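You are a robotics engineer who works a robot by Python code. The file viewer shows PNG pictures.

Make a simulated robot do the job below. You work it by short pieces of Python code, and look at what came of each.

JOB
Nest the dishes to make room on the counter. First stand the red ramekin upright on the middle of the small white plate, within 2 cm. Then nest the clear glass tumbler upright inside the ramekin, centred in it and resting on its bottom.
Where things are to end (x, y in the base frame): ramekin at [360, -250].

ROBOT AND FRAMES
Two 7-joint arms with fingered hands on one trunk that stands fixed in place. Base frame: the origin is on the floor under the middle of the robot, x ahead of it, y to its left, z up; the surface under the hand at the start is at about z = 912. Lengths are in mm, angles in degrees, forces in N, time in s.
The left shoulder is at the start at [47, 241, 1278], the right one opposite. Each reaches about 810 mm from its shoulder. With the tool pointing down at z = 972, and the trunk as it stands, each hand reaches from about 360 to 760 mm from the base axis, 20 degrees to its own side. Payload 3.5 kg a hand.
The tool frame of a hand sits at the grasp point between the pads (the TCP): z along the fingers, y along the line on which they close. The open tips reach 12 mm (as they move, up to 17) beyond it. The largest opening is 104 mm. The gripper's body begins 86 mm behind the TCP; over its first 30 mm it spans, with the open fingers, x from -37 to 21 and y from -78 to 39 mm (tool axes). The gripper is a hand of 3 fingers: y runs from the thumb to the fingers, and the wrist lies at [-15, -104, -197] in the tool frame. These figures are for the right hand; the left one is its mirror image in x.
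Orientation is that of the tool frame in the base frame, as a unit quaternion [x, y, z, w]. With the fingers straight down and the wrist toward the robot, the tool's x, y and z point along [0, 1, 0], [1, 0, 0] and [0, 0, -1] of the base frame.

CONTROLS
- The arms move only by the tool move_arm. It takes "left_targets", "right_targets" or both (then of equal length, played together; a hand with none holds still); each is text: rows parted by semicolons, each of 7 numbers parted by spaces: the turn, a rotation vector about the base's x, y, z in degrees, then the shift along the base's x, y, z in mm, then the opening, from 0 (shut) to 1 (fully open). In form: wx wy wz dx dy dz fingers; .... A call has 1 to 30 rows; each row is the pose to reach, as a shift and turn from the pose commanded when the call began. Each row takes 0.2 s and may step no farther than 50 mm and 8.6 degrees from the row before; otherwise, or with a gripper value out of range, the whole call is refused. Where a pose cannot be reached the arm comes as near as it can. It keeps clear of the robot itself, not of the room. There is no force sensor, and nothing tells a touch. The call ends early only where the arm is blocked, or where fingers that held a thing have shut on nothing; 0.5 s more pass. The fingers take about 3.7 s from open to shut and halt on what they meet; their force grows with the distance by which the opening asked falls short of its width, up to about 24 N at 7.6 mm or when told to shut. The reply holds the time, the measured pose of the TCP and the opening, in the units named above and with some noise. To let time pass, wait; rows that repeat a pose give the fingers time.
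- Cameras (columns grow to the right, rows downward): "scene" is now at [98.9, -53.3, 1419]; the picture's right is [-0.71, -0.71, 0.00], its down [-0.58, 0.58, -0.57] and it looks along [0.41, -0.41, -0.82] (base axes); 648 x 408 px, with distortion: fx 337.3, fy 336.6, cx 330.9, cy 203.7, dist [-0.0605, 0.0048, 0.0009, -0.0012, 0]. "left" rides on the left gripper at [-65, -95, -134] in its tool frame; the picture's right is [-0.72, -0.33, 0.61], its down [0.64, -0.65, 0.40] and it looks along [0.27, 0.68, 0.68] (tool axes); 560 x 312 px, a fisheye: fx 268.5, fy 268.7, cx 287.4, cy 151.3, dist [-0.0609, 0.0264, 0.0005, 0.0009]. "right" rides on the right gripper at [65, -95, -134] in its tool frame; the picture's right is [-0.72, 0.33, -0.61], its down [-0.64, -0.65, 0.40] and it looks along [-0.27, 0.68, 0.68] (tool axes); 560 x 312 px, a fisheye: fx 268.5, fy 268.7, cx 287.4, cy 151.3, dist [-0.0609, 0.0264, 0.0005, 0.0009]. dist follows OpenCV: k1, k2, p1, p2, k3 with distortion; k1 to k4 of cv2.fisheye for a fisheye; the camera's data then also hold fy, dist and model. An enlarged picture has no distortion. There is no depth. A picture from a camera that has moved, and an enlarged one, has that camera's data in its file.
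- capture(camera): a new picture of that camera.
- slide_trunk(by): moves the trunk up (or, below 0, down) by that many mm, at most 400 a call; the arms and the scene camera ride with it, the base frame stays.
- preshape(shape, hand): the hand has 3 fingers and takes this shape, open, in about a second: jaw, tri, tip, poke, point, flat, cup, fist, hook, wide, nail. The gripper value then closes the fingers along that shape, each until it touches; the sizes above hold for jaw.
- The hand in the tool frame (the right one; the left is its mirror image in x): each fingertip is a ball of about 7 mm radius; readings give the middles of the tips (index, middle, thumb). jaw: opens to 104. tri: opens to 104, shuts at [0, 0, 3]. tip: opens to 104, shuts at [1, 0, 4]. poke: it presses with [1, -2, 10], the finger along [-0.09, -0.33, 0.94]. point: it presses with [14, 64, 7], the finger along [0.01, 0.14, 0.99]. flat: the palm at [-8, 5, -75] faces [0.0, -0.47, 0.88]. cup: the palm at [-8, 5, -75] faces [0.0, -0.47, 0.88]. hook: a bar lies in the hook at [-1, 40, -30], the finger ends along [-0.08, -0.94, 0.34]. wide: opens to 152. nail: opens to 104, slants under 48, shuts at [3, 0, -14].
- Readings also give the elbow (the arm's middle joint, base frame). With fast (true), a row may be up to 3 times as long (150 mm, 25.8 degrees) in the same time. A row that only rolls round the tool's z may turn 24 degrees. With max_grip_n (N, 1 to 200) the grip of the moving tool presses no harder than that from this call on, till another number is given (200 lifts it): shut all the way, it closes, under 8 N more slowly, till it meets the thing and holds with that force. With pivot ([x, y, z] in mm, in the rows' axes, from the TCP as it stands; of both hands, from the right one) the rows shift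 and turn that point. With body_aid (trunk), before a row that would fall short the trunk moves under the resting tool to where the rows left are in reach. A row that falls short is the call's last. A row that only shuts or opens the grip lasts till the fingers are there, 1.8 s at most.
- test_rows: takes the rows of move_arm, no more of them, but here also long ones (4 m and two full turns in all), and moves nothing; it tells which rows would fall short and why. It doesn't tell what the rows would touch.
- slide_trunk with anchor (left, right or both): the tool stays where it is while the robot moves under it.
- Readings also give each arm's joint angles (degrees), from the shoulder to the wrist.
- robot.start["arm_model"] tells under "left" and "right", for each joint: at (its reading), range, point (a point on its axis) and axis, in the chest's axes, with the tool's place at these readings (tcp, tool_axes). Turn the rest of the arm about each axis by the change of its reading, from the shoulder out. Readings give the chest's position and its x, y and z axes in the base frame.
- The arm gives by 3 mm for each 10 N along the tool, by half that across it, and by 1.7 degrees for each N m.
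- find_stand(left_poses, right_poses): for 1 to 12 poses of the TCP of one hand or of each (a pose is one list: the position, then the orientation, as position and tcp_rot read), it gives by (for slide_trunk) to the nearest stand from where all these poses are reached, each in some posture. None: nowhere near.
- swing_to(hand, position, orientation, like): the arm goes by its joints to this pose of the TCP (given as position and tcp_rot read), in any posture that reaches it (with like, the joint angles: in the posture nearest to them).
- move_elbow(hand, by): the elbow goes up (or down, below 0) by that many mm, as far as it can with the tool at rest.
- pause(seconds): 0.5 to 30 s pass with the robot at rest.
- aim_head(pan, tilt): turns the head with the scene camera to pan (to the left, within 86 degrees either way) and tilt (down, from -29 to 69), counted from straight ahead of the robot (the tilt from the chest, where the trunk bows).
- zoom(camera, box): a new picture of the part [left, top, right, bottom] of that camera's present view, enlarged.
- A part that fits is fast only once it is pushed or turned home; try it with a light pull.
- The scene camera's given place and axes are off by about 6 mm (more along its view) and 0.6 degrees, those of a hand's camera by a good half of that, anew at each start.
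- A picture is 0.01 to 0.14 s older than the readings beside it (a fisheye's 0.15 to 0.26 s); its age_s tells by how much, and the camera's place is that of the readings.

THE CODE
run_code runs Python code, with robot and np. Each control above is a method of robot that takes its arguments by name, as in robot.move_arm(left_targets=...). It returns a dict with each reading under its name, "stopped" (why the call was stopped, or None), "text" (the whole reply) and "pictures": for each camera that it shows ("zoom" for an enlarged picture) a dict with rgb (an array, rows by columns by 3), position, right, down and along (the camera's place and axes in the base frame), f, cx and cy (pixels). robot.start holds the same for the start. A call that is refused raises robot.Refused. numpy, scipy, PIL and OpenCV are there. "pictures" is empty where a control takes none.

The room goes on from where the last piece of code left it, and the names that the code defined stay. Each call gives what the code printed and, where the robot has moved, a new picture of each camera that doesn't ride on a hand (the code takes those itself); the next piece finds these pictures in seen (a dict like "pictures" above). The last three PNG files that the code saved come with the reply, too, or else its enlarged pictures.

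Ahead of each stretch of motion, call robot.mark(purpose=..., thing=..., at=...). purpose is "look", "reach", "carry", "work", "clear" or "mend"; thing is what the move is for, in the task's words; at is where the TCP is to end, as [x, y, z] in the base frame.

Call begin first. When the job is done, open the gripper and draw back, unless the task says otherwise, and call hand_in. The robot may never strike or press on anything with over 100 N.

Request:
begin()

```text
The code runs in /workdir/runs/start0.
clock: 0.0
left_position: [468.3, -55.9, 1351.1]
left_tcp_rot: [0.707, 0.707, 0.0, 0.0]
left_opening: 104.0
left_shape: jaw
left_fingertips: [[-6.0, 58.0, 2.6], [10.6, 58.5, 4.4], [0.8, -58.4, 1.8]]
left_joint angles: [112.8, -6.4, -56.6, 71.7, 58.5, -115.2, 65.4]
left_elbow: [323.2, 181.2, 1387.2]
right_position: [361.0, -431.4, 1191.7]
right_tcp_rot: [0.707, 0.707, 0.0, 0.0]
right_opening: 103.7
right_shape: jaw
right_fingertips: [[6.5, 58.1, 3.5], [-11.1, 59.2, 3.9], [0.5, -59.5, 1.9]]
right_joint angles: [-4.7, 74.4, 45.7, 126.4, 80.4, -95.2, 24.6]
right_elbow: [57.6, -534.5, 1214.6]
trunk travel left (down, up): [-373.0, 381.0]
chest position: [28.4, 0.3, 1278.0]
chest axes: [[0.9971, 0.0, -0.0763], [0.0, 1.0, 0.0], [0.0763, 0.0, 0.9971]]
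head pan, tilt: [-44.9, 54.9]
at 0 s; pictures: scene
```

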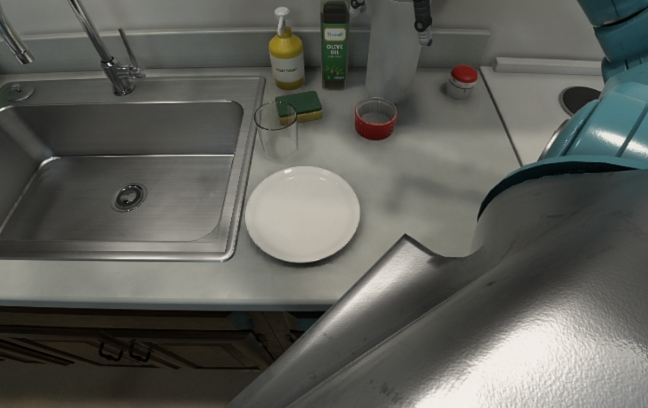

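```python
import json
from PIL import Image
s=robot.start
for k,v in s.items():
    if k not in('pictures','text'): print(k,v)
p=s['pictures']['scene']
print({k:v for k,v in p.items() if k!='rgb'})
z=robot.zoom(camera='scene',box=[220,60,420,280])
print({k:v for k,v in z['pictures']['zoom'].items() if k!='rgb'}, z['pictures']['zoom']['rgb'].shape)
Image.fromarray(z['pictures']['zoom']['rgb']).save('z0.png')
for c in ['left','right']:
    r=robot.capture(camera=c)
    Image.fromarray(r['pictures'][c]['rgb']).save(c+'0.png')
    print({k:v for k,v in r['pictures'][c].items() if k!='rgb'})
```

```text
stopped None
clock 0.0
left_position [468.3, -55.9, 1351.1]
left_tcp_rot [0.707, 0.707, 0.0, 0.0]
left_opening 104.0
left_shape jaw
left_fingertips [[-6.0, 58.0, 2.6], [10.6, 58.5, 4.4], [0.8, -58.4, 1.8]]
left_joint angles [112.8, -6.4, -56.6, 71.7, 58.5, -115.2, 65.4]
left_elbow [323.2, 181.2, 1387.2]
right_position [361.0, -431.4, 1191.7]
right_tcp_rot [0.707, 0.707, 0.0, 0.0]
right_opening 103.7
right_shape jaw
right_fingertips [[6.5, 58.1, 3.5], [-11.1, 59.2, 3.9], [0.5, -59.5, 1.9]]
right_joint angles [-4.7, 74.4, 45.7, 126.4, 80.4, -95.2, 24.6]
right_elbow [57.6, -534.5, 1214.6]
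trunk travel left (down, up) [-373.0, 381.0]
chest position [28.4, 0.3, 1278.0]
chest axes [[0.9971, 0.0, -0.0763], [0.0, 1.0, 0.0], [0.0763, 0.0, 0.9971]]
head pan, tilt [-44.9, 54.9]
arm_model {'left': {'at': [112.81, -6.43, -56.62, 71.75, 58.5, -115.17, 65.44], 'range': [[-66.0, 170.0], [-23.0, 147.0], [-147.0, 147.0], [2.0, 144.0], [-164.0, 164.0], [-115.0, 115.0], [-172.0, 172.0]], 'point': [[20.0, 173.5, 0.0], [20.0, 240.5, 0.0], [102.9, 230.4, 34.9], [287.7, 182.9, 129.7], [315.6, 114.0, 186.6], [316.1, -41.8, 294.1], [352.4, -41.8, 252.8]], 'axis': [[0.0, -1.0, 0.0], [-0.3876, 0.0, 0.9218], [-0.916, 0.112, -0.3852], [0.2669, -0.5467, -0.7936], [-0.0025, 0.8231, -0.5679], [-0.6822, -0.4166, -0.6008], [-0.6607, -0.0007, 0.7507]], 'slides': [False, False, False, False, False, False, False], 'tcp': [435.2, -56.8, 105.3], 'tool_axes': [[-0.0013, 1.0, -0.0001], [0.9971, 0.0013, 0.0759], [0.0759, 0.0, -0.9971]]}, 'right': {'at': [-4.74, 74.36, 45.71, 126.4, 80.43, -95.18, 24.65], 'range': [[-66.0, 170.0], [-23.0, 147.0], [-147.0, 147.0], [2.0, 144.0], [-164.0, 164.0], [-115.0, 115.0], [-172.0, 172.0]], 'point': [[20.0, -173.5, 0.0], [20.0, -240.5, 0.0], [18.0, -327.7, -24.3], [34.9, -536.5, -63.0], [102.4, -525.0, 0.9], [219.6, -446.2, 126.9], [256.0, -446.2, 85.7]], 'axis': [[0.0, -1.0, 0.0], [-0.9966, 0.0, 0.0826], [-0.0223, -0.963, -0.2687], [-0.6578, -0.1883, 0.7292], [0.6192, 0.4161, 0.666], [0.3134, -0.9085, 0.2762], [0.6611, 0.0, -0.7503]], 'slides': [False, False, False, False, False, False, False], 'tcp': [338.8, -431.2, -61.7], 'tool_axes': [[-0.0006, 1.0, -0.0006], [0.9971, 0.0006, 0.0764], [0.0764, -0.0005, -0.9971]]}}
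{'position': array([  98.9,  -53.3, 1419. ]), 'right': array([-0.7063, -0.7079,  0.    ]), 'down': array([-0.5793,  0.5781, -0.5746]), 'along': array([ 0.4067, -0.4059, -0.8184]), 'f': 337.3, 'cx': 330.9, 'cy': 203.7, 'fy': 336.6, 'dist': array([-0.0605,  0.0048,  0.0009, -0.0012,  0.    ]), 'model': 'radial', 'age_s': 0.03}
{'position': array([  98.9,  -53.3, 1419. ]), 'right': array([-0.7063, -0.7079,  0.    ]), 'down': array([-0.5793,  0.5781, -0.5746]), 'along': array([ 0.4067, -0.4059, -0.8184]), 'f': 619.0, 'cx': 344.1, 'cy': 269.1, 'age_s': 0.03} (411, 648, 3)
{'position': array([ 374.6, -121.8, 1485.3]), 'right': array([-0.3244, -0.7197, -0.6138]), 'down': array([-0.6555,  0.639 , -0.4027]), 'along': array([ 0.682 ,  0.2716, -0.679 ]), 'f': 268.5, 'cx': 287.4, 'cy': 151.3, 'fy': 268.7, 'dist': array([-0.0609,  0.0264,  0.0005,  0.0009]), 'model': 'fisheye', 'age_s': 0.18}
{'position': array([ 264.6, -365.3, 1326.6]), 'right': array([ 0.3271, -0.7192,  0.6131]), 'down': array([-0.6527, -0.6411, -0.4038]), 'along': array([ 0.6834, -0.268 , -0.6791]), 'f': 268.5, 'cx': 287.4, 'cy': 151.3, 'fy': 268.7, 'dist': array([-0.0609,  0.0264,  0.0005,  0.0009]), 'model': 'fisheye', 'age_s': 0.209}
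at 0 s; pictures: z0.png, left0.png, right0.png
```

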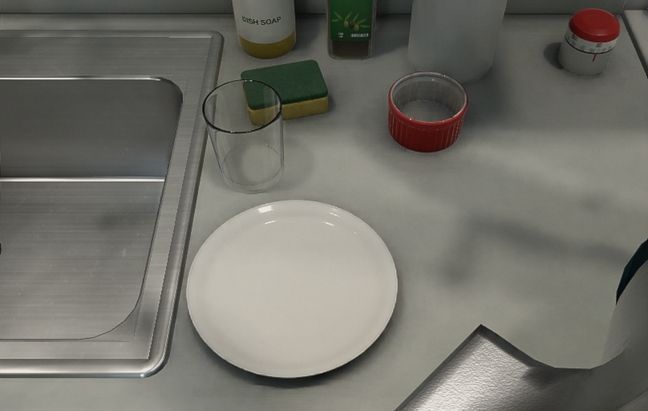

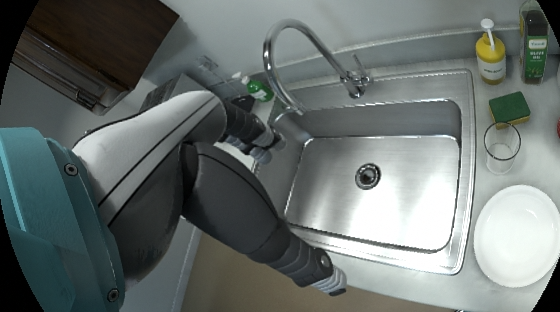

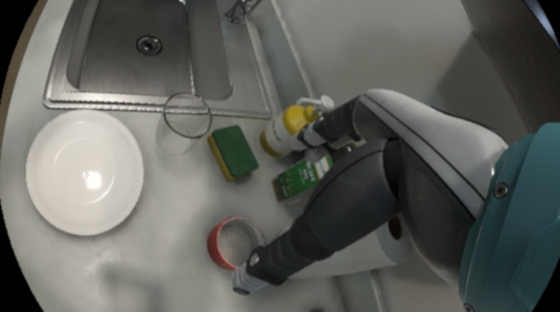

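```python
import cv2
P={}
def zm(name,cam,box):
    z=robot.zoom(camera=cam,box=box)['pictures']['zoom']
    P[name]=z
    Image.fromarray(z['rgb']).save(name+'.png')
    print(name,{k:v for k,v in z.items() if k!='rgb'},z['rgb'].shape)
    return z
zm('ram','scene',[335,85,415,150])
zm('tum','scene',[235,92,315,170])
zm('pla','scene',[235,155,370,275]);
```

```text
ram {'position': array([  98.9,  -53.3, 1419. ]), 'right': array([-0.7063, -0.7079,  0.    ]), 'down': array([-0.5793,  0.5781, -0.5746]), 'along': array([ 0.4067, -0.4059, -0.8184]), 'f': 2080.3, 'cx': 48.4, 'cy': 743.2, 'age_s': 0.03} (411, 648, 3)
tum {'position': array([  98.9,  -53.3, 1419. ]), 'right': array([-0.7063, -0.7079,  0.    ]), 'down': array([-0.5793,  0.5781, -0.5746]), 'along': array([ 0.4067, -0.4059, -0.8184]), 'f': 1742.5, 'cx': 615.6, 'cy': 585.0, 'age_s': 0.03} (411, 648, 3)
pla {'position': array([  98.9,  -53.3, 1419. ]), 'right': array([-0.7063, -0.7079,  0.    ]), 'down': array([-0.5793,  0.5781, -0.5746]), 'along': array([ 0.4067, -0.4059, -0.8184]), 'f': 1144.9, 'cx': 421.1, 'cy': 166.6, 'age_s': 0.03} (411, 648, 3)
at 0 s; pictures: ram.png, tum.png, pla.png
```

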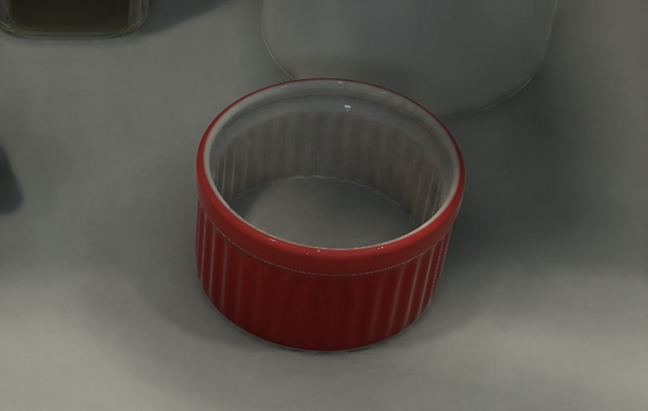

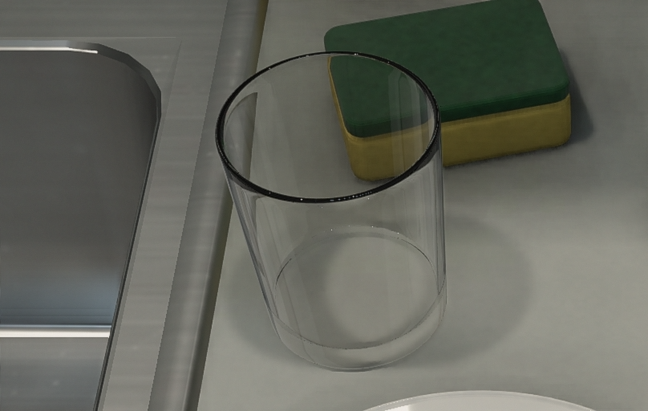

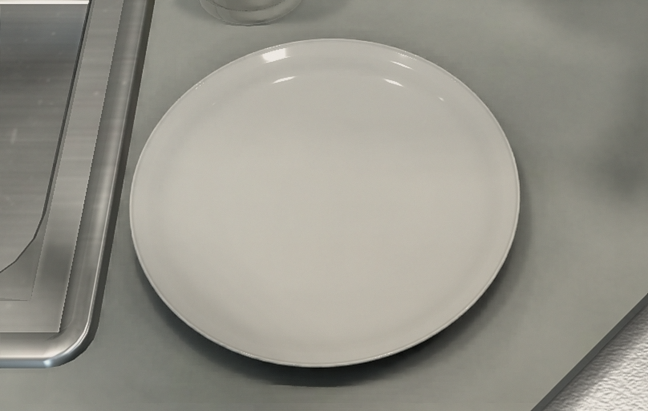

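```python
zm('rram','right',[190,200,290,290])
zm('rtum','right',[140,80,230,170])
zm('ltum','left',[465,110,545,190]);
```

```text
rram {'position': array([ 264.6, -365.3, 1326.6]), 'right': array([ 0.3271, -0.7192,  0.6131]), 'down': array([-0.6527, -0.6411, -0.4038]), 'along': array([ 0.6834, -0.268 , -0.6791]), 'f': 1264.3, 'cx': 545.9, 'cy': -225.1, 'age_s': 0.209} (560, 560, 3)
rtum {'position': array([ 264.6, -365.3, 1326.6]), 'right': array([ 0.3271, -0.7192,  0.6131]), 'down': array([-0.6527, -0.6411, -0.4038]), 'along': array([ 0.6834, -0.268 , -0.6791]), 'f': 1310.2, 'cx': 845.4, 'cy': 432.5, 'age_s': 0.209} (560, 560, 3)
ltum {'position': array([ 374.6, -121.8, 1485.3]), 'right': array([-0.3244, -0.7197, -0.6138]), 'down': array([-0.6555,  0.639 , -0.4027]), 'along': array([ 0.682 ,  0.2716, -0.679 ]), 'f': 745.1, 'cx': -598.6, 'cy': 285.8, 'age_s': 0.18} (560, 560, 3)
at 0 s; pictures: rram.png, rtum.png, ltum.png
```

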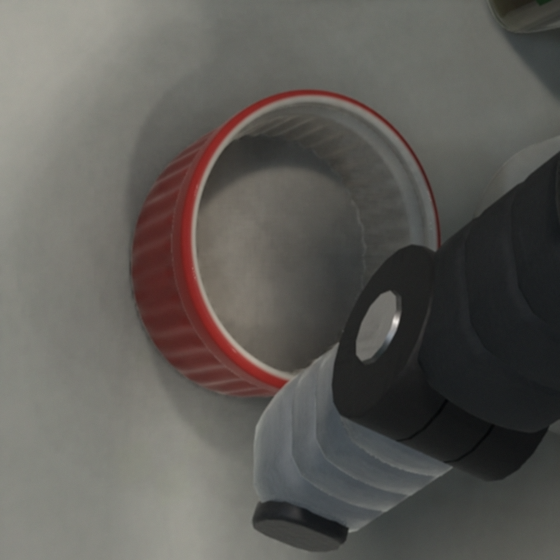

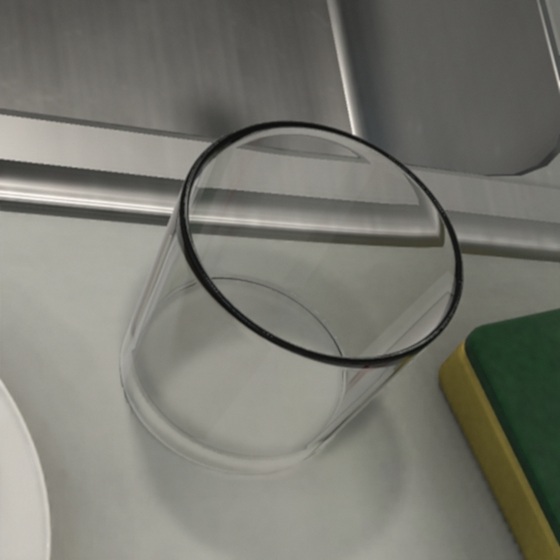

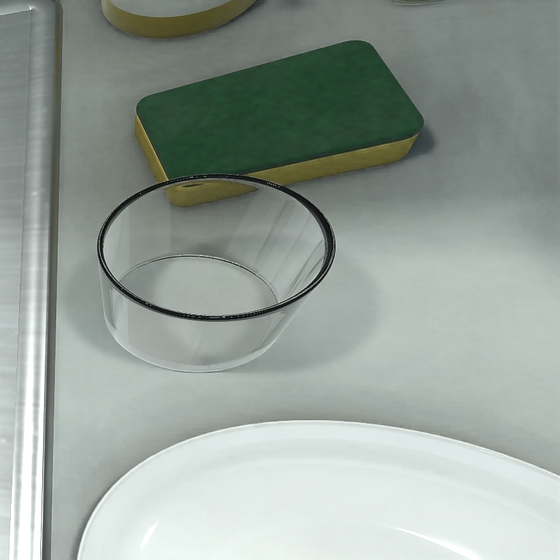

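```python
zm('rpla','right',[15,95,160,245])
zm('back','scene',[230,0,500,170])
zm('rback','right',[200,60,460,312]);
```

```text
rpla {'position': array([ 264.6, -365.3, 1326.6]), 'right': array([ 0.3271, -0.7192,  0.6131]), 'down': array([-0.6527, -0.6411, -0.4038]), 'along': array([ 0.6834, -0.268 , -0.6791]), 'f': 407.4, 'cx': 772.8, 'cy': 222.5, 'age_s': 0.209} (560, 560, 3)
back {'position': array([  98.9,  -53.3, 1419. ]), 'right': array([-0.7063, -0.7079,  0.    ]), 'down': array([-0.5793,  0.5781, -0.5746]), 'along': array([ 0.4067, -0.4059, -0.8184]), 'f': 773.2, 'cx': 240.3, 'cy': 488.1, 'age_s': 0.03} (411, 648, 3)
rback {'position': array([ 264.6, -365.3, 1326.6]), 'right': array([ 0.3271, -0.7192,  0.6131]), 'down': array([-0.6527, -0.6411, -0.4038]), 'along': array([ 0.6834, -0.268 , -0.6791]), 'f': 419.2, 'cx': 167.6, 'cy': 187.9, 'age_s': 0.209} (560, 560, 3)
at 0 s; pictures: rpla.png, back.png, rback.png
```

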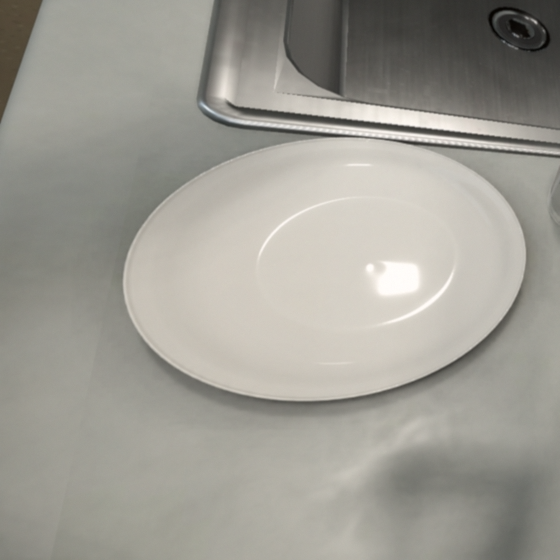

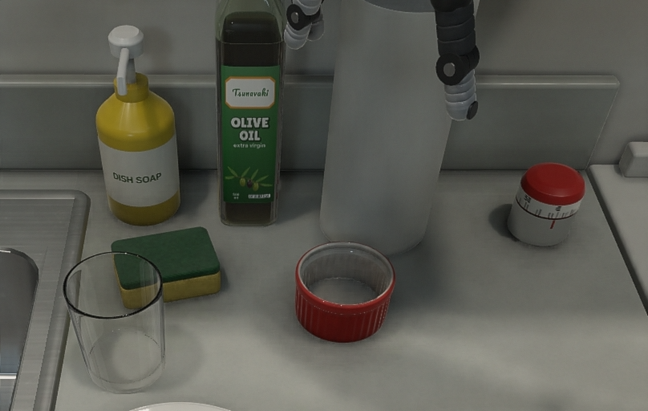

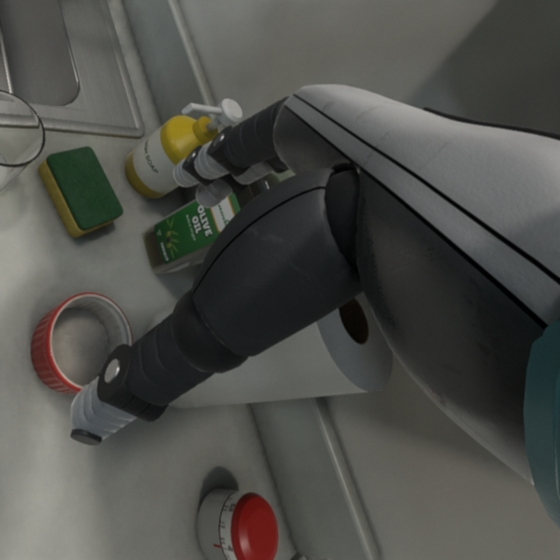

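```python
from scipy.optimize import least_squares
from scipy.spatial.transform import Rotation as R
from scipy import ndimage as ndi
def ray(p,uv):
    uv=np.atleast_2d(np.array(uv,float))
    if 'dist' in p:
        K=np.array([[p['f'],0,p['cx']],[0,p.get('fy',p['f']),p['cy']],[0,0,1]])
        if p['model']=='fisheye': n=cv2.fisheye.undistortPoints(uv[:,None,:],K,np.array(p['dist'],float))[:,0]
        else: n=cv2.undistortPoints(uv[:,None,:],K,np.array(p['dist'],float))[:,0]
    else: n=(uv-[p['cx'],p['cy']])/p['f']
    d=n[:,:1]*p['right']+n[:,1:]*p['down']+p['along']
    return d/np.linalg.norm(d,axis=1,keepdims=True)
def onz(p,uv,z):
    d=ray(p,uv); t=(z-p['position'][2])/d[:,2]
    return p['position']+d*t[:,None]
def proj(p,X):
    X=np.atleast_2d(X)-p['position']
    c=np.stack([X@p['right'],X@p['down'],X@p['along']],1)
    if 'dist' in p:
        K=np.array([[p['f'],0,p['cx']],[0,p.get('fy',p['f']),p['cy']],[0,0,1]])
        if p['model']=='fisheye': return cv2.fisheye.projectPoints(c[:,None,:].copy(),np.zeros(3),np.zeros(3),K,np.array(p['dist'],float))[0][:,0]
        return cv2.projectPoints(c[:,None,:].copy(),np.zeros(3),np.zeros(3),K,np.array(p['dist'],float))[0][:,0]
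    return c[:,:2]/c[:,2:]*p['f']+[p['cx'],p['cy']]
def circ(c,r,n=200):
    a=np.linspace(0,2*np.pi,n,endpoint=False)
    return np.stack([c[0]+r*np.cos(a),c[1]+r*np.sin(a),np.full(n,c[2])],1)
def fit2(Q):
    f=lambda v:np.hypot(Q[:,0]-v[0],Q[:,1]-v[1])-v[2]
    o=least_squares(f,[Q[:,0].mean(),Q[:,1].mean(),40]); return o.x.round(1),round(float(np.sqrt((o.fun**2).mean())),2)
def fit3(obs,z0):
    def f(v):
        return np.concatenate([np.hypot(*(onz(P[k],uv,v[2])[:,:2]-v[:2]).T)-v[3] for k,uv in obs])
    Q=onz(P[obs[0][0]],obs[0][1],z0)
    o=least_squares(f,[Q[:,0].mean(),Q[:,1].mean(),z0,40]); return o.x.round(1),round(float(np.sqrt((o.fun**2).mean())),2)
ram_s=[(196,168),(206,131),(240,98),(280,83),(325,78),(380,87),(425,109),(455,143),(466,178)]
ram_r=[(305,90),(260,100),(222,125),(350,99),(390,127),(420,164),(436,205),(440,240)]
ram_in_s=[(204,168),(212,135),(245,101),(325,80),(380,89),(423,111),(452,145),(460,178),(445,212),(410,235),(370,247),(335,250),(290,243),(245,222),(215,195)]
ram_in_r=[(305,96),(260,109),(222,142),(200,185),(191,235),(197,280),(217,325),(250,358),(285,377),(350,106),(388,133),(416,170),(432,210),(436,240)]
tum_s=[(216,135),(226,100),(262,69),(305,54),(340,51),(385,60),(423,83),(441,120),(430,157),(395,185),(355,199),(315,203),(270,197),(232,173)]
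tum_r=[(180,215),(190,170),(222,138),(280,121),(340,131),(395,161),(440,208),(463,270),(453,320),(415,356),(360,368),(300,355),(240,321),(197,272)]
tum_l=[(97,248),(112,211),(155,184),(210,174),(265,180),(310,203),(336,245),(320,285),(275,311),(215,321),(160,314),(113,285)]
pla_s=[(129,210),(143,146),(190,88),(255,50),(330,38),(400,49),(460,81),(505,135),(520,200),(505,258),(460,318),(400,351),(320,367),(245,356),(180,318),(142,268)]
pla_r=[(123,285),(140,230),(200,175),(280,146),(360,138),(440,152),(500,192),(526,255),(505,315),(445,366),(370,394),(300,401),(220,389),(150,345)]
for n,o,z in [('ram out',[('ram',ram_s),('rram',ram_r)],960),('ram in',[('ram',ram_in_s),('rram',ram_in_r)],960),('tum',[('tum',tum_s),('rtum',tum_r),('ltum',tum_l)],1010),('tum sr',[('tum',tum_s),('rtum',tum_r)],1010),('tum rl',[('rtum',tum_r),('ltum',tum_l)],1010),('pla',[('pla',pla_s),('rpla',pla_r)],930)]:
    v,e=fit3(o,z); print(n,v,e)
    for k,uv in o: print('   ',k,fit2(onz(P[k],uv,v[2])))
print('ram base',fit2(onz(P['ram'],[(200,285),(222,316),(262,340),(320,351),(370,344),(410,325),(434,295)],912)))
print('ram base r',fit2(onz(P['rram'],[(150,190),(133,240),(133,290),(152,340),(190,380),(240,397)],912)))
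print('tum base',fit2(onz(P['tum'],[(274,325),(295,355),(330,369),(360,371),(400,361),(430,338),(446,305)],912)))
print('tum base r',fit2(onz(P['rtum'],[(122,360),(127,400),(160,445),(210,471),(250,476),(300,465),(325,445)],912)))
print('tum base l',fit2(onz(P['ltum'],[(108,325),(130,352),(170,369),(205,372),(245,364),(275,343)],912)))
print('towel',fit2(onz(P['back'],[(321,218),(330,238),(395,252),(415,245),(427,230)],912)))
print('oil',onz(P['back'],[(221,225),(276,225)],912),'sponge',onz(P['back'],[(125,310),(220,292)],912),onz(P['back'],[(112,242),(205,227)],940),'timer',onz(P['back'],[(540,230)],912),'wall',onz(P['back'],[(20,170),(580,170)],912))
```

```text
ram out [ 415.4 -502.   976.8   40.5] 2.92
    ram (array([ 416.2, -498.6,   43.2]), 0.35)
    rram (array([ 407.2, -504.3,   44.2]), 0.21)
ram in [ 414.3 -502.5  974.9   40.4] 2.75
    ram (array([ 417.6, -501.3,   41.4]), 0.41)
    rram (array([ 410.8, -505.1,   40.2]), 0.52)
tum [ 506.7 -322.  1012.1   39.4] 4.2
    tum (array([ 511.7, -323. ,   39.7]), 0.49)
    rtum (array([ 502.1, -325.9,   38.7]), 0.34)
    ltum (array([ 506. , -315.7,   39.1]), 0.28)
tum sr [ 506.4 -324.6 1012.7   39.4] 3.58
    tum (array([ 511.1, -322.6,   39.7]), 0.49)
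    rtum (array([ 501.6, -326. ,   38.6]), 0.34)
tum rl [ 511.5 -322.9  997.8   40.4] 1.42
    rtum (array([ 512.9, -324.1,   40.5]), 0.35)
    ltum (array([ 509.9, -321.6,   40.3]), 0.29)
pla [ 359.2 -248.8  940.6   98.2] 2.63
    pla (array([ 362.3, -247.6,   98.6]), 0.72)
    rpla (array([ 355.7, -250.1,   97.4]), 0.73)
ram base (array([ 430.7, -518.5,   43. ]), 0.21)
ram base r (array([ 418.4, -513. ,   43.2]), 0.07)
tum base (array([ 519.9, -328.2,   34.5]), 0.23)
tum base r (array([ 508.5, -325.4,   34.7]), 0.14)
tum base l (array([ 508.6, -320.5,   35. ]), 0.04)
towel (array([ 496.8, -650.3,   56.4]), 0.62)
oil [[ 604.73804995 -529.42151651  912.        ]
 [ 563.84356886 -570.40863695  912.        ]] sponge [[ 575.90683453 -373.66266512  912.        ]
 [ 530.14966554 -455.73255416  912.        ]] [[ 632.74928188 -409.38708769  940.        ]
 [ 585.7278134  -489.67062225  940.        ]] timer [[ 362.92583362 -759.88883458  912.        ]] wall [[ 836.10507849 -438.37223703  912.        ]
 [ 390.48342075 -885.00337325  912.        ]]
at 0 s; pictures: none, as the robot has not moved
```

```python
zm('sdr','scene',[95,175,163,220]); zm('rdr','right',[125,20,175,70]); zm('ldr','left',[340,150,395,205])
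zm('ssp','scene',[262,80,335,130]); zm('rsp','right',[195,115,270,190]); zm('sfi','scene',[335,0,450,60])
def tile(names,fn):
    ims=[P[n]['rgb'] for n in names]; H=max(i.shape[0] for i in ims)
    Image.fromarray(np.hstack([np.pad(i,((0,H-i.shape[0]),(0,0),(0,0))) for i in ims])).save(fn)
tile(['sdr','rdr','ldr'],'t1.png'); tile(['ssp','rsp'],'t2.png'); tile(['sfi'],'t3.png')
```

```text
sdr {'position': array([  98.9,  -53.3, 1419. ]), 'right': array([-0.7063, -0.7079,  0.    ]), 'down': array([-0.5793,  0.5781, -0.5746]), 'along': array([ 0.4067, -0.4059, -0.8184]), 'f': 2983.8, 'cx': 2149.8, 'cy': 263.1, 'age_s': 0.03} (411, 648, 3)
rdr {'position': array([ 264.6, -365.3, 1326.6]), 'right': array([ 0.3271, -0.7192,  0.6131]), 'down': array([-0.6527, -0.6411, -0.4038]), 'along': array([ 0.6834, -0.268 , -0.6791]), 'f': 1685.8, 'cx': 1349.6, 'cy': 1110.5, 'age_s': 0.209} (560, 560, 3)
ldr {'position': array([ 374.6, -121.8, 1485.3]), 'right': array([-0.3244, -0.7197, -0.6138]), 'down': array([-0.6555,  0.639 , -0.4027]), 'along': array([ 0.682 ,  0.2716, -0.679 ]), 'f': 2089.1, 'cx': -382.8, 'cy': 57.9, 'age_s': 0.18} (560, 560, 3)
ssp {'position': array([  98.9,  -53.3, 1419. ]), 'right': array([-0.7063, -0.7079,  0.    ]), 'down': array([-0.5793,  0.5781, -0.5746]), 'along': array([ 0.4067, -0.4059, -0.8184]), 'f': 2702.2, 'cx': 585.9, 'cy': 1004.2, 'age_s': 0.03} (411, 648, 3)
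rsp {'position': array([ 264.6, -365.3, 1326.6]), 'right': array([ 0.3271, -0.7192,  0.6131]), 'down': array([-0.6527, -0.6411, -0.4038]), 'along': array([ 0.6834, -0.268 , -0.6791]), 'f': 1872.1, 'cx': 681.8, 'cy': 270.9, 'age_s': 0.209} (560, 560, 3)
sfi {'position': array([  98.9,  -53.3, 1419. ]), 'right': array([-0.7063, -0.7079,  0.    ]), 'down': array([-0.5793,  0.5781, -0.5746]), 'along': array([ 0.4067, -0.4059, -0.8184]), 'f': 1835.4, 'cx': -23.0, 'cy': 1176.2, 'age_s': 0.03} (411, 648, 3)
at 0 s; pictures: t1.png, t2.png, t3.png
```

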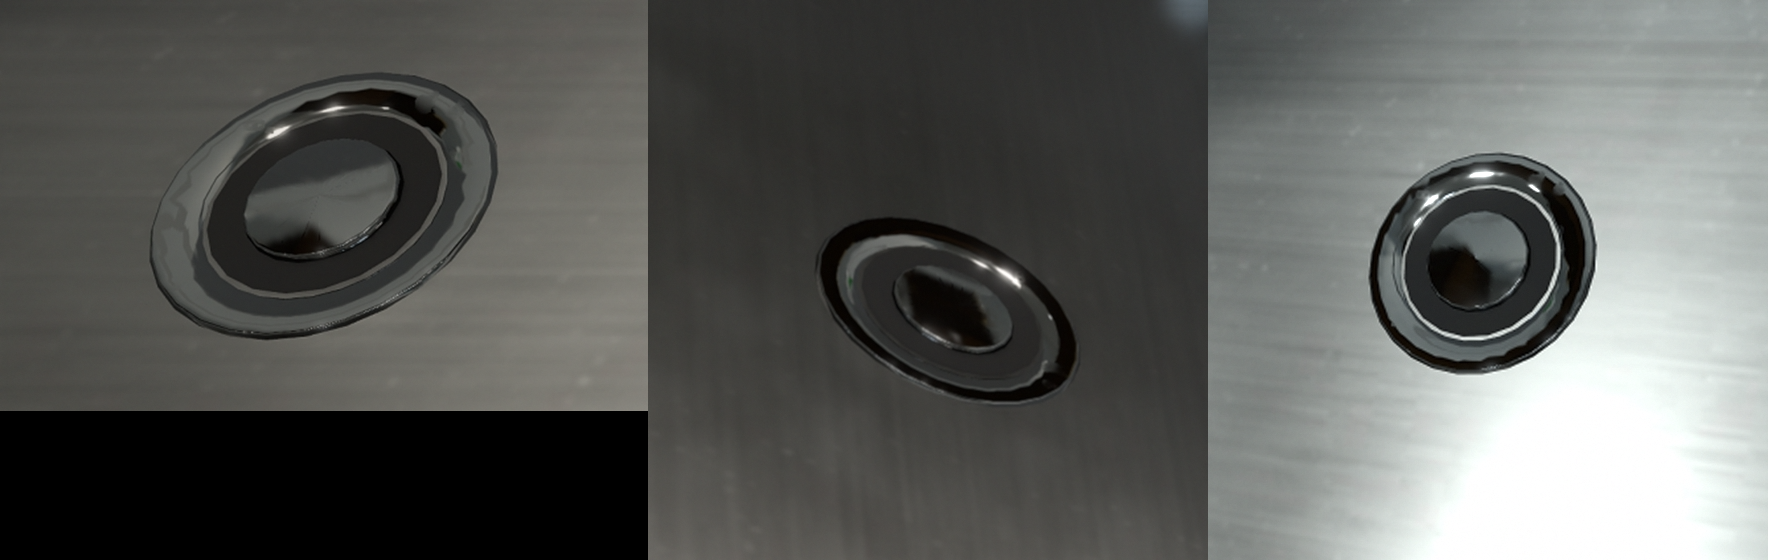

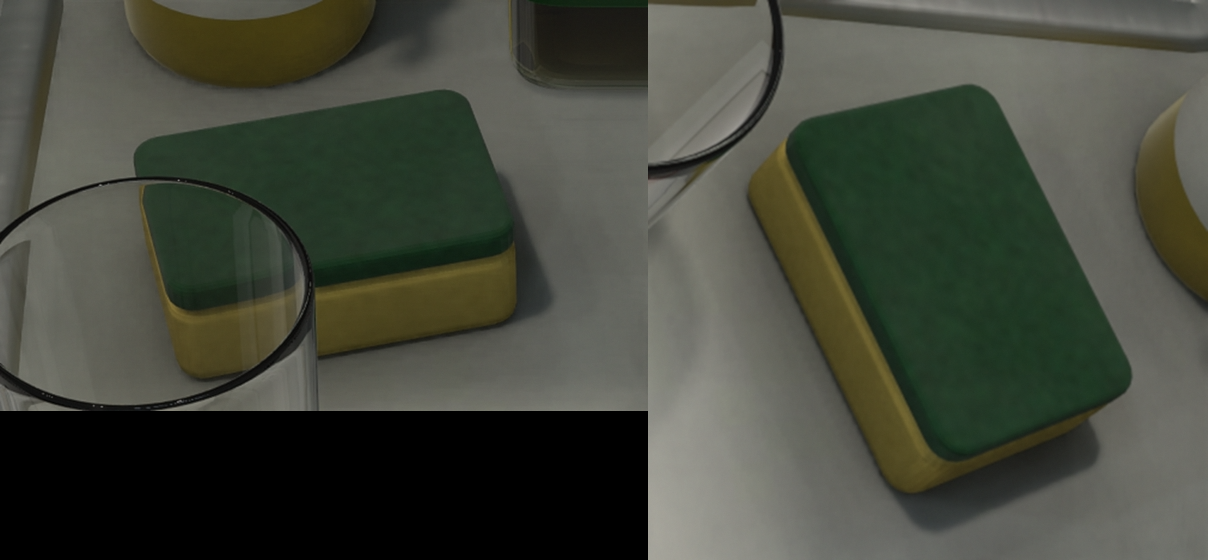

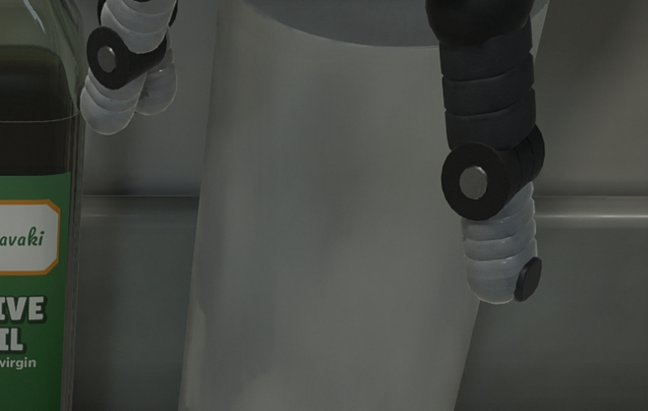

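```python
def tipsW(r,h='right'):
    return np.array(r[h+'_position'])+R.from_quat(r[h+'_tcp_rot']).apply(r[h+'_fingertips'])
print(proj(P['sfi'],tipsW(s)), proj(P['rram'],tipsW(s)), proj(P['rback'],tipsW(s)))
CAM={k:('right' if k[0]=='r' and k!='ram' else 'left' if k[0]=='l' else 'scene') for k in P}
def corr(p,d):
    q=dict(p); M=np.stack([p['right'],p['down'],p['along']],1)
    q['position']=p['position']+M@d[:3]
    M2=M@R.from_rotvec(np.radians(d[3:6])).as_matrix()
    q['right'],q['down'],q['along']=M2.T
    return q
off=lambda L,dx:[(u-dx,v) for u,v in L]
OBS=[ # (circle name, picture, pts)
('ramtop','ram',ram_s),('ramtop','rram',ram_r),('ramin','ram',ram_in_s),('ramin','rram',ram_in_r),
('rambase','ram',[(200,285),(222,316),(262,340),(320,351),(370,344),(410,325),(434,295)]),
('rambase','rram',[(150,190),(133,240),(133,290),(152,340),(190,380),(240,397)]),
('tumtop','tum',tum_s),('tumtop','rtum',tum_r),('tumtop','ltum',tum_l),
('tumbase','tum',[(274,325),(295,355),(330,369),(360,371),(400,361),(430,338),(446,305)]),
('tumbase','rtum',[(122,360),(127,400),(160,445),(210,471),(250,476),(300,465),(325,445)]),
('tumbase','ltum',[(108,325),(130,352),(170,369),(205,372),(245,364),(275,343)]),
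('pla','pla',pla_s),('pla','rpla',pla_r),('pla','ltum',[(78,550),(100,500),(150,455),(220,430),(310,420),(400,428),(480,447),(555,476)]),
('dr','sdr',[(150,250),(175,183),(245,115),(315,83),(385,72),(450,87),(490,130),(497,170),(470,240),(400,298),(335,329),(268,339),(200,323),(162,290)]),
('dr','rdr',off([(815,268),(832,235),(890,217),(960,231),(1025,273),(1070,325),(1079,365),(1055,396),(1005,406),(930,388),(865,348),(826,304)],648)),
('dr','ldr',off([(1369,280),(1385,220),(1430,171),(1490,153),(1550,167),(1586,205),(1597,250),(1580,310),(1535,357),(1475,375),(1420,362),(1382,325)],1208)),
]
tw=tipsW(s)
PTS=[('sfi',tw[0],(107,108),1.5),('sfi',tw[1],(152,90),1.5),('sfi',tw[2],(498,270),2)]
X0=dict(zc=912,rx=420,ry=-510,rz=962,rr=44,rzi=963,rri=41,rrb=42,tx=512,ty=-324,tz=1000,tr=40,trb=35,px=360,py=-250,pz=935,pr=98,dx=700,dy=50,dz=750,dr=40)
CIR=dict(ramtop=('rx','ry','rz','rr'),ramin=('rx','ry','rzi','rri'),rambase=('rx','ry','zc2','rrb'),tumtop=('tx','ty','tz','tr'),tumbase=('tx','ty','zc3','trb'),pla=('px','py','pz','pr'),dr=('dx','dy','dz','dr'))
X0.update(zc2=914,zc3=913)
PRI=[lambda g:(g['zc']-912)/4,lambda g:(g['zc2']-g['zc']-2.5)/2,lambda g:(g['zc3']-g['zc']-1.5)/1.5,lambda g:(g['px']-360)/3,lambda g:(g['py']+250)/3]
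def bundle(verbose=True):
    cams=sorted(set(CAM.values())); keys=list(X0)
    def un(v): return dict(zip(keys,v)),{c:v[len(keys)+6*i:len(keys)+6*i+6] for i,c in enumerate(cams)}
    def f(v,rep=False):
        g,D=un(v); out=[]
        for n,k,uv in OBS:
            x,y,z,r=[g[a] for a in CIR[n]]
            Q=onz(corr(P[k],D[CAM[k]]),uv,z); e=np.hypot(Q[:,0]-x,Q[:,1]-y)-r
            if rep: print('  ',n,k,round(float(np.sqrt((e**2).mean())),2))
            out.append(e/0.5/np.sqrt(max(len(e)/4,1)))
        for k,X,uv,sg in PTS:
            q=corr(P[k],D[CAM[k]]); d=ray(q,uv)[0]; w=X-q['position']; e=w-d*(w@d)
            if rep: print('  pt',k,e.round(1))
            out.append(e/sg)
        out.append([h(g) for h in PRI])
        for c in cams:
            sg=np.array([3.5,3.5,6,.4,.4,.4])*(1 if c.startswith('scene') else .6)
            out.append(D[c]/sg)
        return np.concatenate(out)
    o=least_squares(f,np.r_[[X0[k] for k in keys],np.zeros(6*len(cams))])
    g,D=un(o.x); sd=np.sqrt(np.diag(np.linalg.pinv(o.jac.T@o.jac)))
    if verbose: f(o.x,True)
    print({k:(round(float(g[k]),1),round(float(sd[i]),1)) for i,k in enumerate(keys)}); print({c:D[c].round(2) for c in D}, o.cost)
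    return g,D
g,D=bundle()
```

```text
[[121.1091164  130.69463638]
 [163.59033716 107.37581489]
 [515.62474165 291.730107  ]] [[ 596.04034245 -264.67314487]
 [ 667.71439587 -202.35918585]
 [ 316.49312792  457.00553944]] [[184.22487665 174.77885602]
 [207.98961856 195.44010068]
 [ 91.53628033 414.0636021 ]]
   ramtop ram 0.36
   ramtop rram 0.52
   ramin ram 0.45
   ramin rram 0.54
   rambase ram 0.31
   rambase rram 0.16
   tumtop tum 0.42
   tumtop rtum 0.38
   tumtop ltum 0.4
   tumbase tum 0.25
   tumbase rtum 0.21
   tumbase ltum 0.4
   pla pla 0.57
   pla rpla 0.74
   pla ltum 0.44
   dr sdr 0.33
   dr rdr 0.88
   dr ldr 0.44
  pt sfi [-0.4 -0.2 -0.2]
  pt sfi [ 0.5 -0.1  0.9]
  pt sfi [-1.  -0.5 -0.1]
{'zc': (913.4, 2.9), 'rx': (418.1, 1.7), 'ry': (-509.5, 2.3), 'rz': (959.5, 2.8), 'rr': (44.8, 0.5), 'rzi': (960.8, 2.7), 'rri': (42.0, 0.4), 'rrb': (42.3, 0.5), 'tx': (508.4, 2.0), 'ty': (-323.6, 1.4), 'tz': (1006.0, 2.3), 'tr': (39.7, 0.3), 'trb': (34.4, 0.3), 'px': (358.0, 1.4), 'py': (-246.7, 1.4), 'pz': (935.2, 2.8), 'pr': (99.0, 0.7), 'dx': (793.9, 4.6), 'dy': (-39.6, 2.4), 'dz': (749.4, 5.3), 'dr': (45.1, 0.4), 'zc2': (916.0, 3.0), 'zc3': (915.0, 2.9)}
{'left': array([ 0.93, -2.13, -1.22,  0.17,  0.14, -0.06]), 'right': array([ 0.24,  0.33, -0.24,  0.33, -0.08,  0.08]), 'scene': array([ 1.05,  0.2 , -1.67, -0.57,  0.17,  0.16])} 36.053396293919704
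at 0 s; pictures: none, as the robot has not moved
```

```python
def tri(obs):
    A=np.zeros((3,3));b=np.zeros(3)
    for k,uv in obs:
        q=corr(P[k],D[CAM[k]]); d=ray(q,uv)[0]; M=np.eye(3)-np.outer(d,d); A+=M; b+=M@q['position']
    return np.linalg.solve(A,b)
def totool(r,X): return R.from_quat(r['right_tcp_rot']).inv().apply(np.array(X)-r['right_position'])
print('thumb knuckle',totool(s,tri([('sfi',(473,182)),('rram',(378,327))])))
print('index knuckle',totool(s,tri([('sfi',(107,58)),('rback',(189,165))])))
print('towel',fit2(onz(corr(P['back'],D['scene']),[(321,218),(330,238),(395,252),(415,245),(427,230)],913)))
R0=R.from_quat([np.sqrt(.5),np.sqrt(.5),0,0])
def ori(yaw): return R.from_euler('z',yaw,degrees=True)*R0
cmd={'p':np.array(s['right_position'],float),'R':R0}
def rowtxt(poses):
    return '; '.join(' '.join('%.3f'%x for x in np.r_[np.degrees((Rr*cmd['R'].inv()).as_rotvec()),np.array(p)-cmd['p'],o]) for p,Rr,o in poses)
for y1,y2,y3 in [(0,0,0),(0,25,25),(10,45,45),(10,70,60)]:
    L=[([418,-508,1020],ori(y1),1),([418,-508,945],ori(y1),1),([418,-508,1000],ori(y1),1),([358,-248,1000],ori(y2),1),([358,-248,950],ori(y2),1),([358,-248,1050],ori(y2),1),([508,-324,1050],ori(y3),1),([508,-324,985],ori(y3),1),([508,-324,1070],ori(y3),1),([358,-248,1070],ori(y2),1),([358,-248,995],ori(y2),1)]
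    r=robot.test_rows(right_targets=rowtxt(L)); print(y1,y2,y3,r['text'])
```

```text
thumb knuckle [ 10.50893585 -52.44054    -19.49870868]
index knuckle [ 12.80614989  52.73943283 -10.99077611]
towel (array([ 484.4, -641.5,   55.8]), 0.67)
0 0 0 right hand would fall short: row 4, 6, 10, 11 (row 4: joint 4 at its end (1 is at the shoulder); short by 34.0 mm and 0.0 degrees; the last pose is in reach with the trunk moved by 50.0 mm; with body_aid the robot looks for a place from which the rows are in reach)
right fingertips at the last pose, as now bent (base frame): [[416.0, -242.0, 992.0], [417.0, -259.0, 991.0], [299.0, -248.0, 993.0]]
0 25 25 every row is in reach
right fingertips at the last pose, as now bent (base frame): [[408.0, -218.0, 992.0], [416.0, -233.0, 991.0], [304.0, -273.0, 993.0]]
10 45 45 every row is in reach
right fingertips at the last pose, as now bent (base frame): [[394.0, -202.0, 992.0], [407.0, -214.0, 991.0], [316.0, -289.0, 993.0]]
10 70 60 every row is in reach
right fingertips at the last pose, as now bent (base frame): [[372.0, -191.0, 992.0], [388.0, -196.0, 991.0], [337.0, -303.0, 993.0]]
at 0 s; pictures: scene
```

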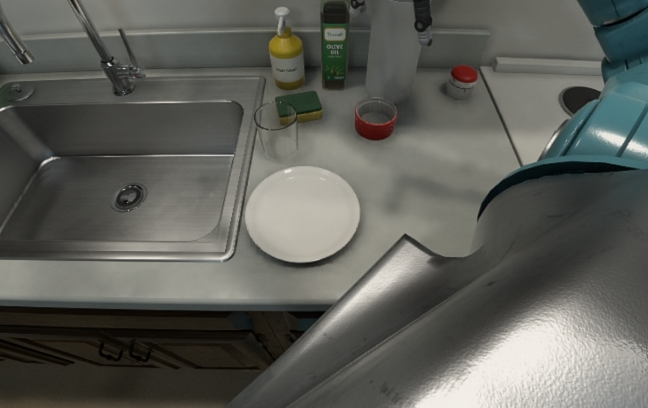

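```python
cmd.update(yaw=0.0,o=1.0)
LOG=[]
def plan(wps,n,blend=0.0,ease=True):
    # wps: list of (pos,yaw,opening); corners rounded; eased timing
    W=[np.r_[cmd['p'],cmd['yaw'],cmd['o']]]+[np.r_[p,y,o].astype(float) for p,y,o in wps]
    pts=[W[0]]
    for i in range(1,len(W)-1):
        a,b,c=W[i-1],W[i],W[i+1]; la=np.linalg.norm((b-a)[:3]); lc=np.linalg.norm((c-b)[:3])
        bl=blend[i-1] if hasattr(blend,'__len__') else blend
        A=b+(a-b)*min(bl/la,1.0 if i==1 else .5); C=b+(c-b)*min(bl/lc,1.0 if i==len(W)-2 else .5)
        for t in np.linspace(0,1,25): pts.append((1-t)**2*A+2*t*(1-t)*b+t*t*C)
    pts.append(W[-1]); pts=np.array(pts)
    d=np.diff(pts,axis=0); L=np.r_[0,np.cumsum(np.sqrt((d[:,:3]**2).sum(1)+(d[:,3]*3)**2)+1e-6)]
    t=np.arange(1,n+1)/n; u=(t*t*(3-2*t) if ease else t)*L[-1]
    return np.stack([np.interp(u,L,pts[:,j]) for j in range(5)],1)
def run(T,**kw):
    r=robot.move_arm(right_targets=rowtxt([(t[:3],ori(t[3]),float(np.clip(t[4],0,1))) for t in T]),**kw)
    t=T[-1]; cmd.update(p=np.array(t[:3]),R=ori(t[3]),yaw=float(t[3]),o=float(t[4]))
    LOG.append(r)
    e=np.degrees((R.from_quat(r['right_tcp_rot'])*cmd['R'].inv()).as_rotvec())
    print('stopped',r['stopped'],'t',r['clock'],'cmd',cmd['p'].round(1),'pos',r['right_position'],'rot err',e.round(2),'open',r['right_opening'],'\n tips',r['right_fingertips'],'q',r['right_joint angles'],'elbow',r['right_elbow'],'chest',r['chest position'])
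    return r
def zq(name,cam,box):
    P[name]=robot.zoom(camera=cam,box=[int(round(b)) for b in box])['pictures']['zoom']; CAM[name]=cam; return P[name]
def cap(name,cam):
    P[name]=robot.capture(camera=cam)['pictures'][cam]; CAM[name]=cam; return P[name]
def zat(name,cam,X,half):
    p=cap('_'+cam,cam); u,v=proj(corr(p,D[cam]),np.array(X,float))[0]; H,W=p['rgb'].shape[:2]
    return zq(name,cam,[max(u-half,0),max(v-half,0),min(u+half,W),min(v+half,H)])
robot.mark(purpose='reach',thing='red ramekin',at=[417,-508,955])
r1=run(plan([([417,-508,1020],30,1)],8))
cap('r1','right'); zat('s1h','scene',[417,-508,1040],55); zat('r1ram','right',[418,-509,945],75)
tile(['r1'],'a.png'); tile(['s1h'],'b.png'); tile(['r1ram'],'c.png')
```

```text
stopped None t 2.1 cmd [ 417. -508. 1020.] pos [415.4, -507.4, 1018.1] rot err [-0.04  0.16 -0.16] open 103.8 
 tips [[6.5, 58.1, 3.5], [-11.1, 59.2, 3.9], [0.5, -59.5, 1.9]] q [-1.4, 66.2, 19.6, 92.7, 87.6, -73.0, -36.1] elbow [64.1, -519.2, 1164.0] chest [27.6, 0.9, 1280.2]
at 2 s; pictures: scene, a.png, b.png, c.png
```

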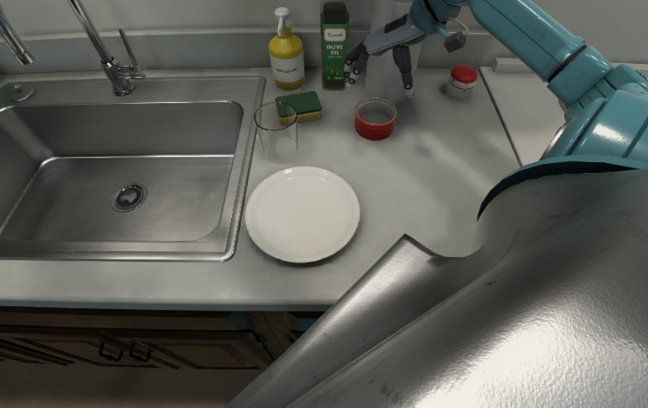

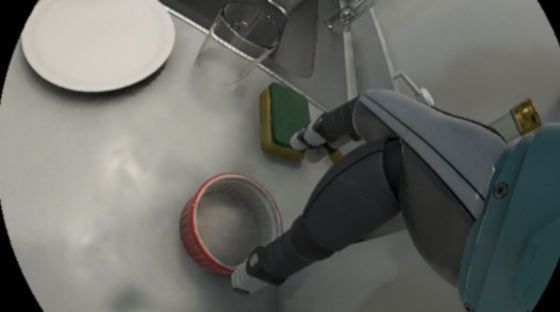

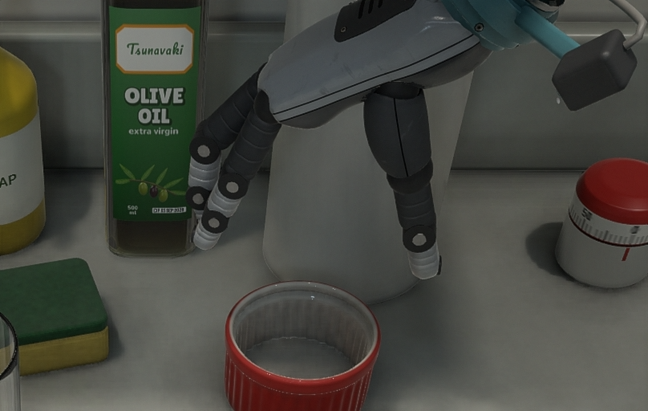

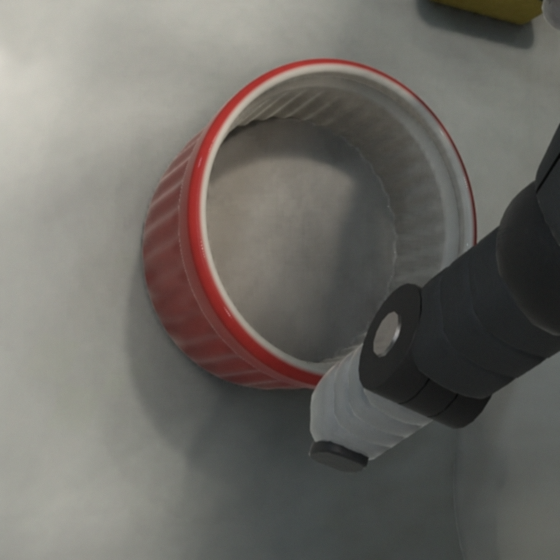

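```python
print({k:v for k,v in P['s1h'].items() if k!='rgb'}); print({k:v for k,v in P['r1ram'].items() if k!='rgb'})
zq('s1f','scene',[335,40,425,105]); zat('s1ram','scene',[418,-509,940],24); zat('r1tum','right',[508,-324,965],55)
tile(['s1f'],'a.png'); tile(['s1ram'],'b.png'); tile(['r1tum'],'c.png')
for i in range(5):
    r=robot.capture(camera='right'); print(r.get('right_position'),r.get('right_tcp_rot'),r['pictures']['right']['position'],r['pictures']['right']['along'])
def ontoolx(r,k,uv,x):
    q=corr(P[k],D[CAM[k]]); Rt=R.from_quat(r['right_tcp_rot']).inv()
    o=Rt.apply(q['position']-r['right_position']); d=Rt.apply(ray(q,uv)); t=(x-o[0])/d[:,0]
    return (o+d*t[:,None]).round(1)
print(ontoolx(r1,'s1h',[(214,223),(232,187)],13),ontoolx(r1,'s1h',[(205,240)],6.5),ontoolx(r1,'s1h',[(419,240)],10),ontoolx(r1,'s1h',[(425,266)],.5))
```

```text
{'position': array([  98.6,  -53.2, 1420. ]), 'right': array([-0.7064, -0.7079,  0.    ]), 'down': array([-0.5793,  0.5781, -0.5747]), 'along': array([ 0.4068, -0.4059, -0.8184]), 'f': 1205.6, 'cx': 139.8, 'cy': 664.5, 'age_s': 0.02}
{'position': array([ 302.1, -497.1, 1154.3]), 'right': array([ 0.6403, -0.4584,  0.6164]), 'down': array([-0.2449, -0.8824, -0.4017]), 'along': array([ 0.7281,  0.1062, -0.6772]), 'f': 776.7, 'cx': 490.4, 'cy': -5.2, 'age_s': 0.199}
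None None [ 302.1 -497.1 1154.3] [ 0.7281  0.1062 -0.6772]
None None [ 302.1 -497.1 1154.3] [ 0.7281  0.1062 -0.6772]
None None [ 302.1 -497.1 1154.3] [ 0.7281  0.1062 -0.6772]
None None [ 302.1 -497.1 1154.3] [ 0.7281  0.1062 -0.6772]
None None [ 302.1 -497.1 1154.3] [ 0.7281  0.1062 -0.6772]
[[ 13.   53.7 -14.2]
 [ 13.   45.5 -36.7]] [[ 6.5 59.4  1.8]] [[ 10.  -51.8 -21.4]] [[  0.5 -57.8   0.1]]
at 2 s; pictures: a.png, b.png, c.png
```

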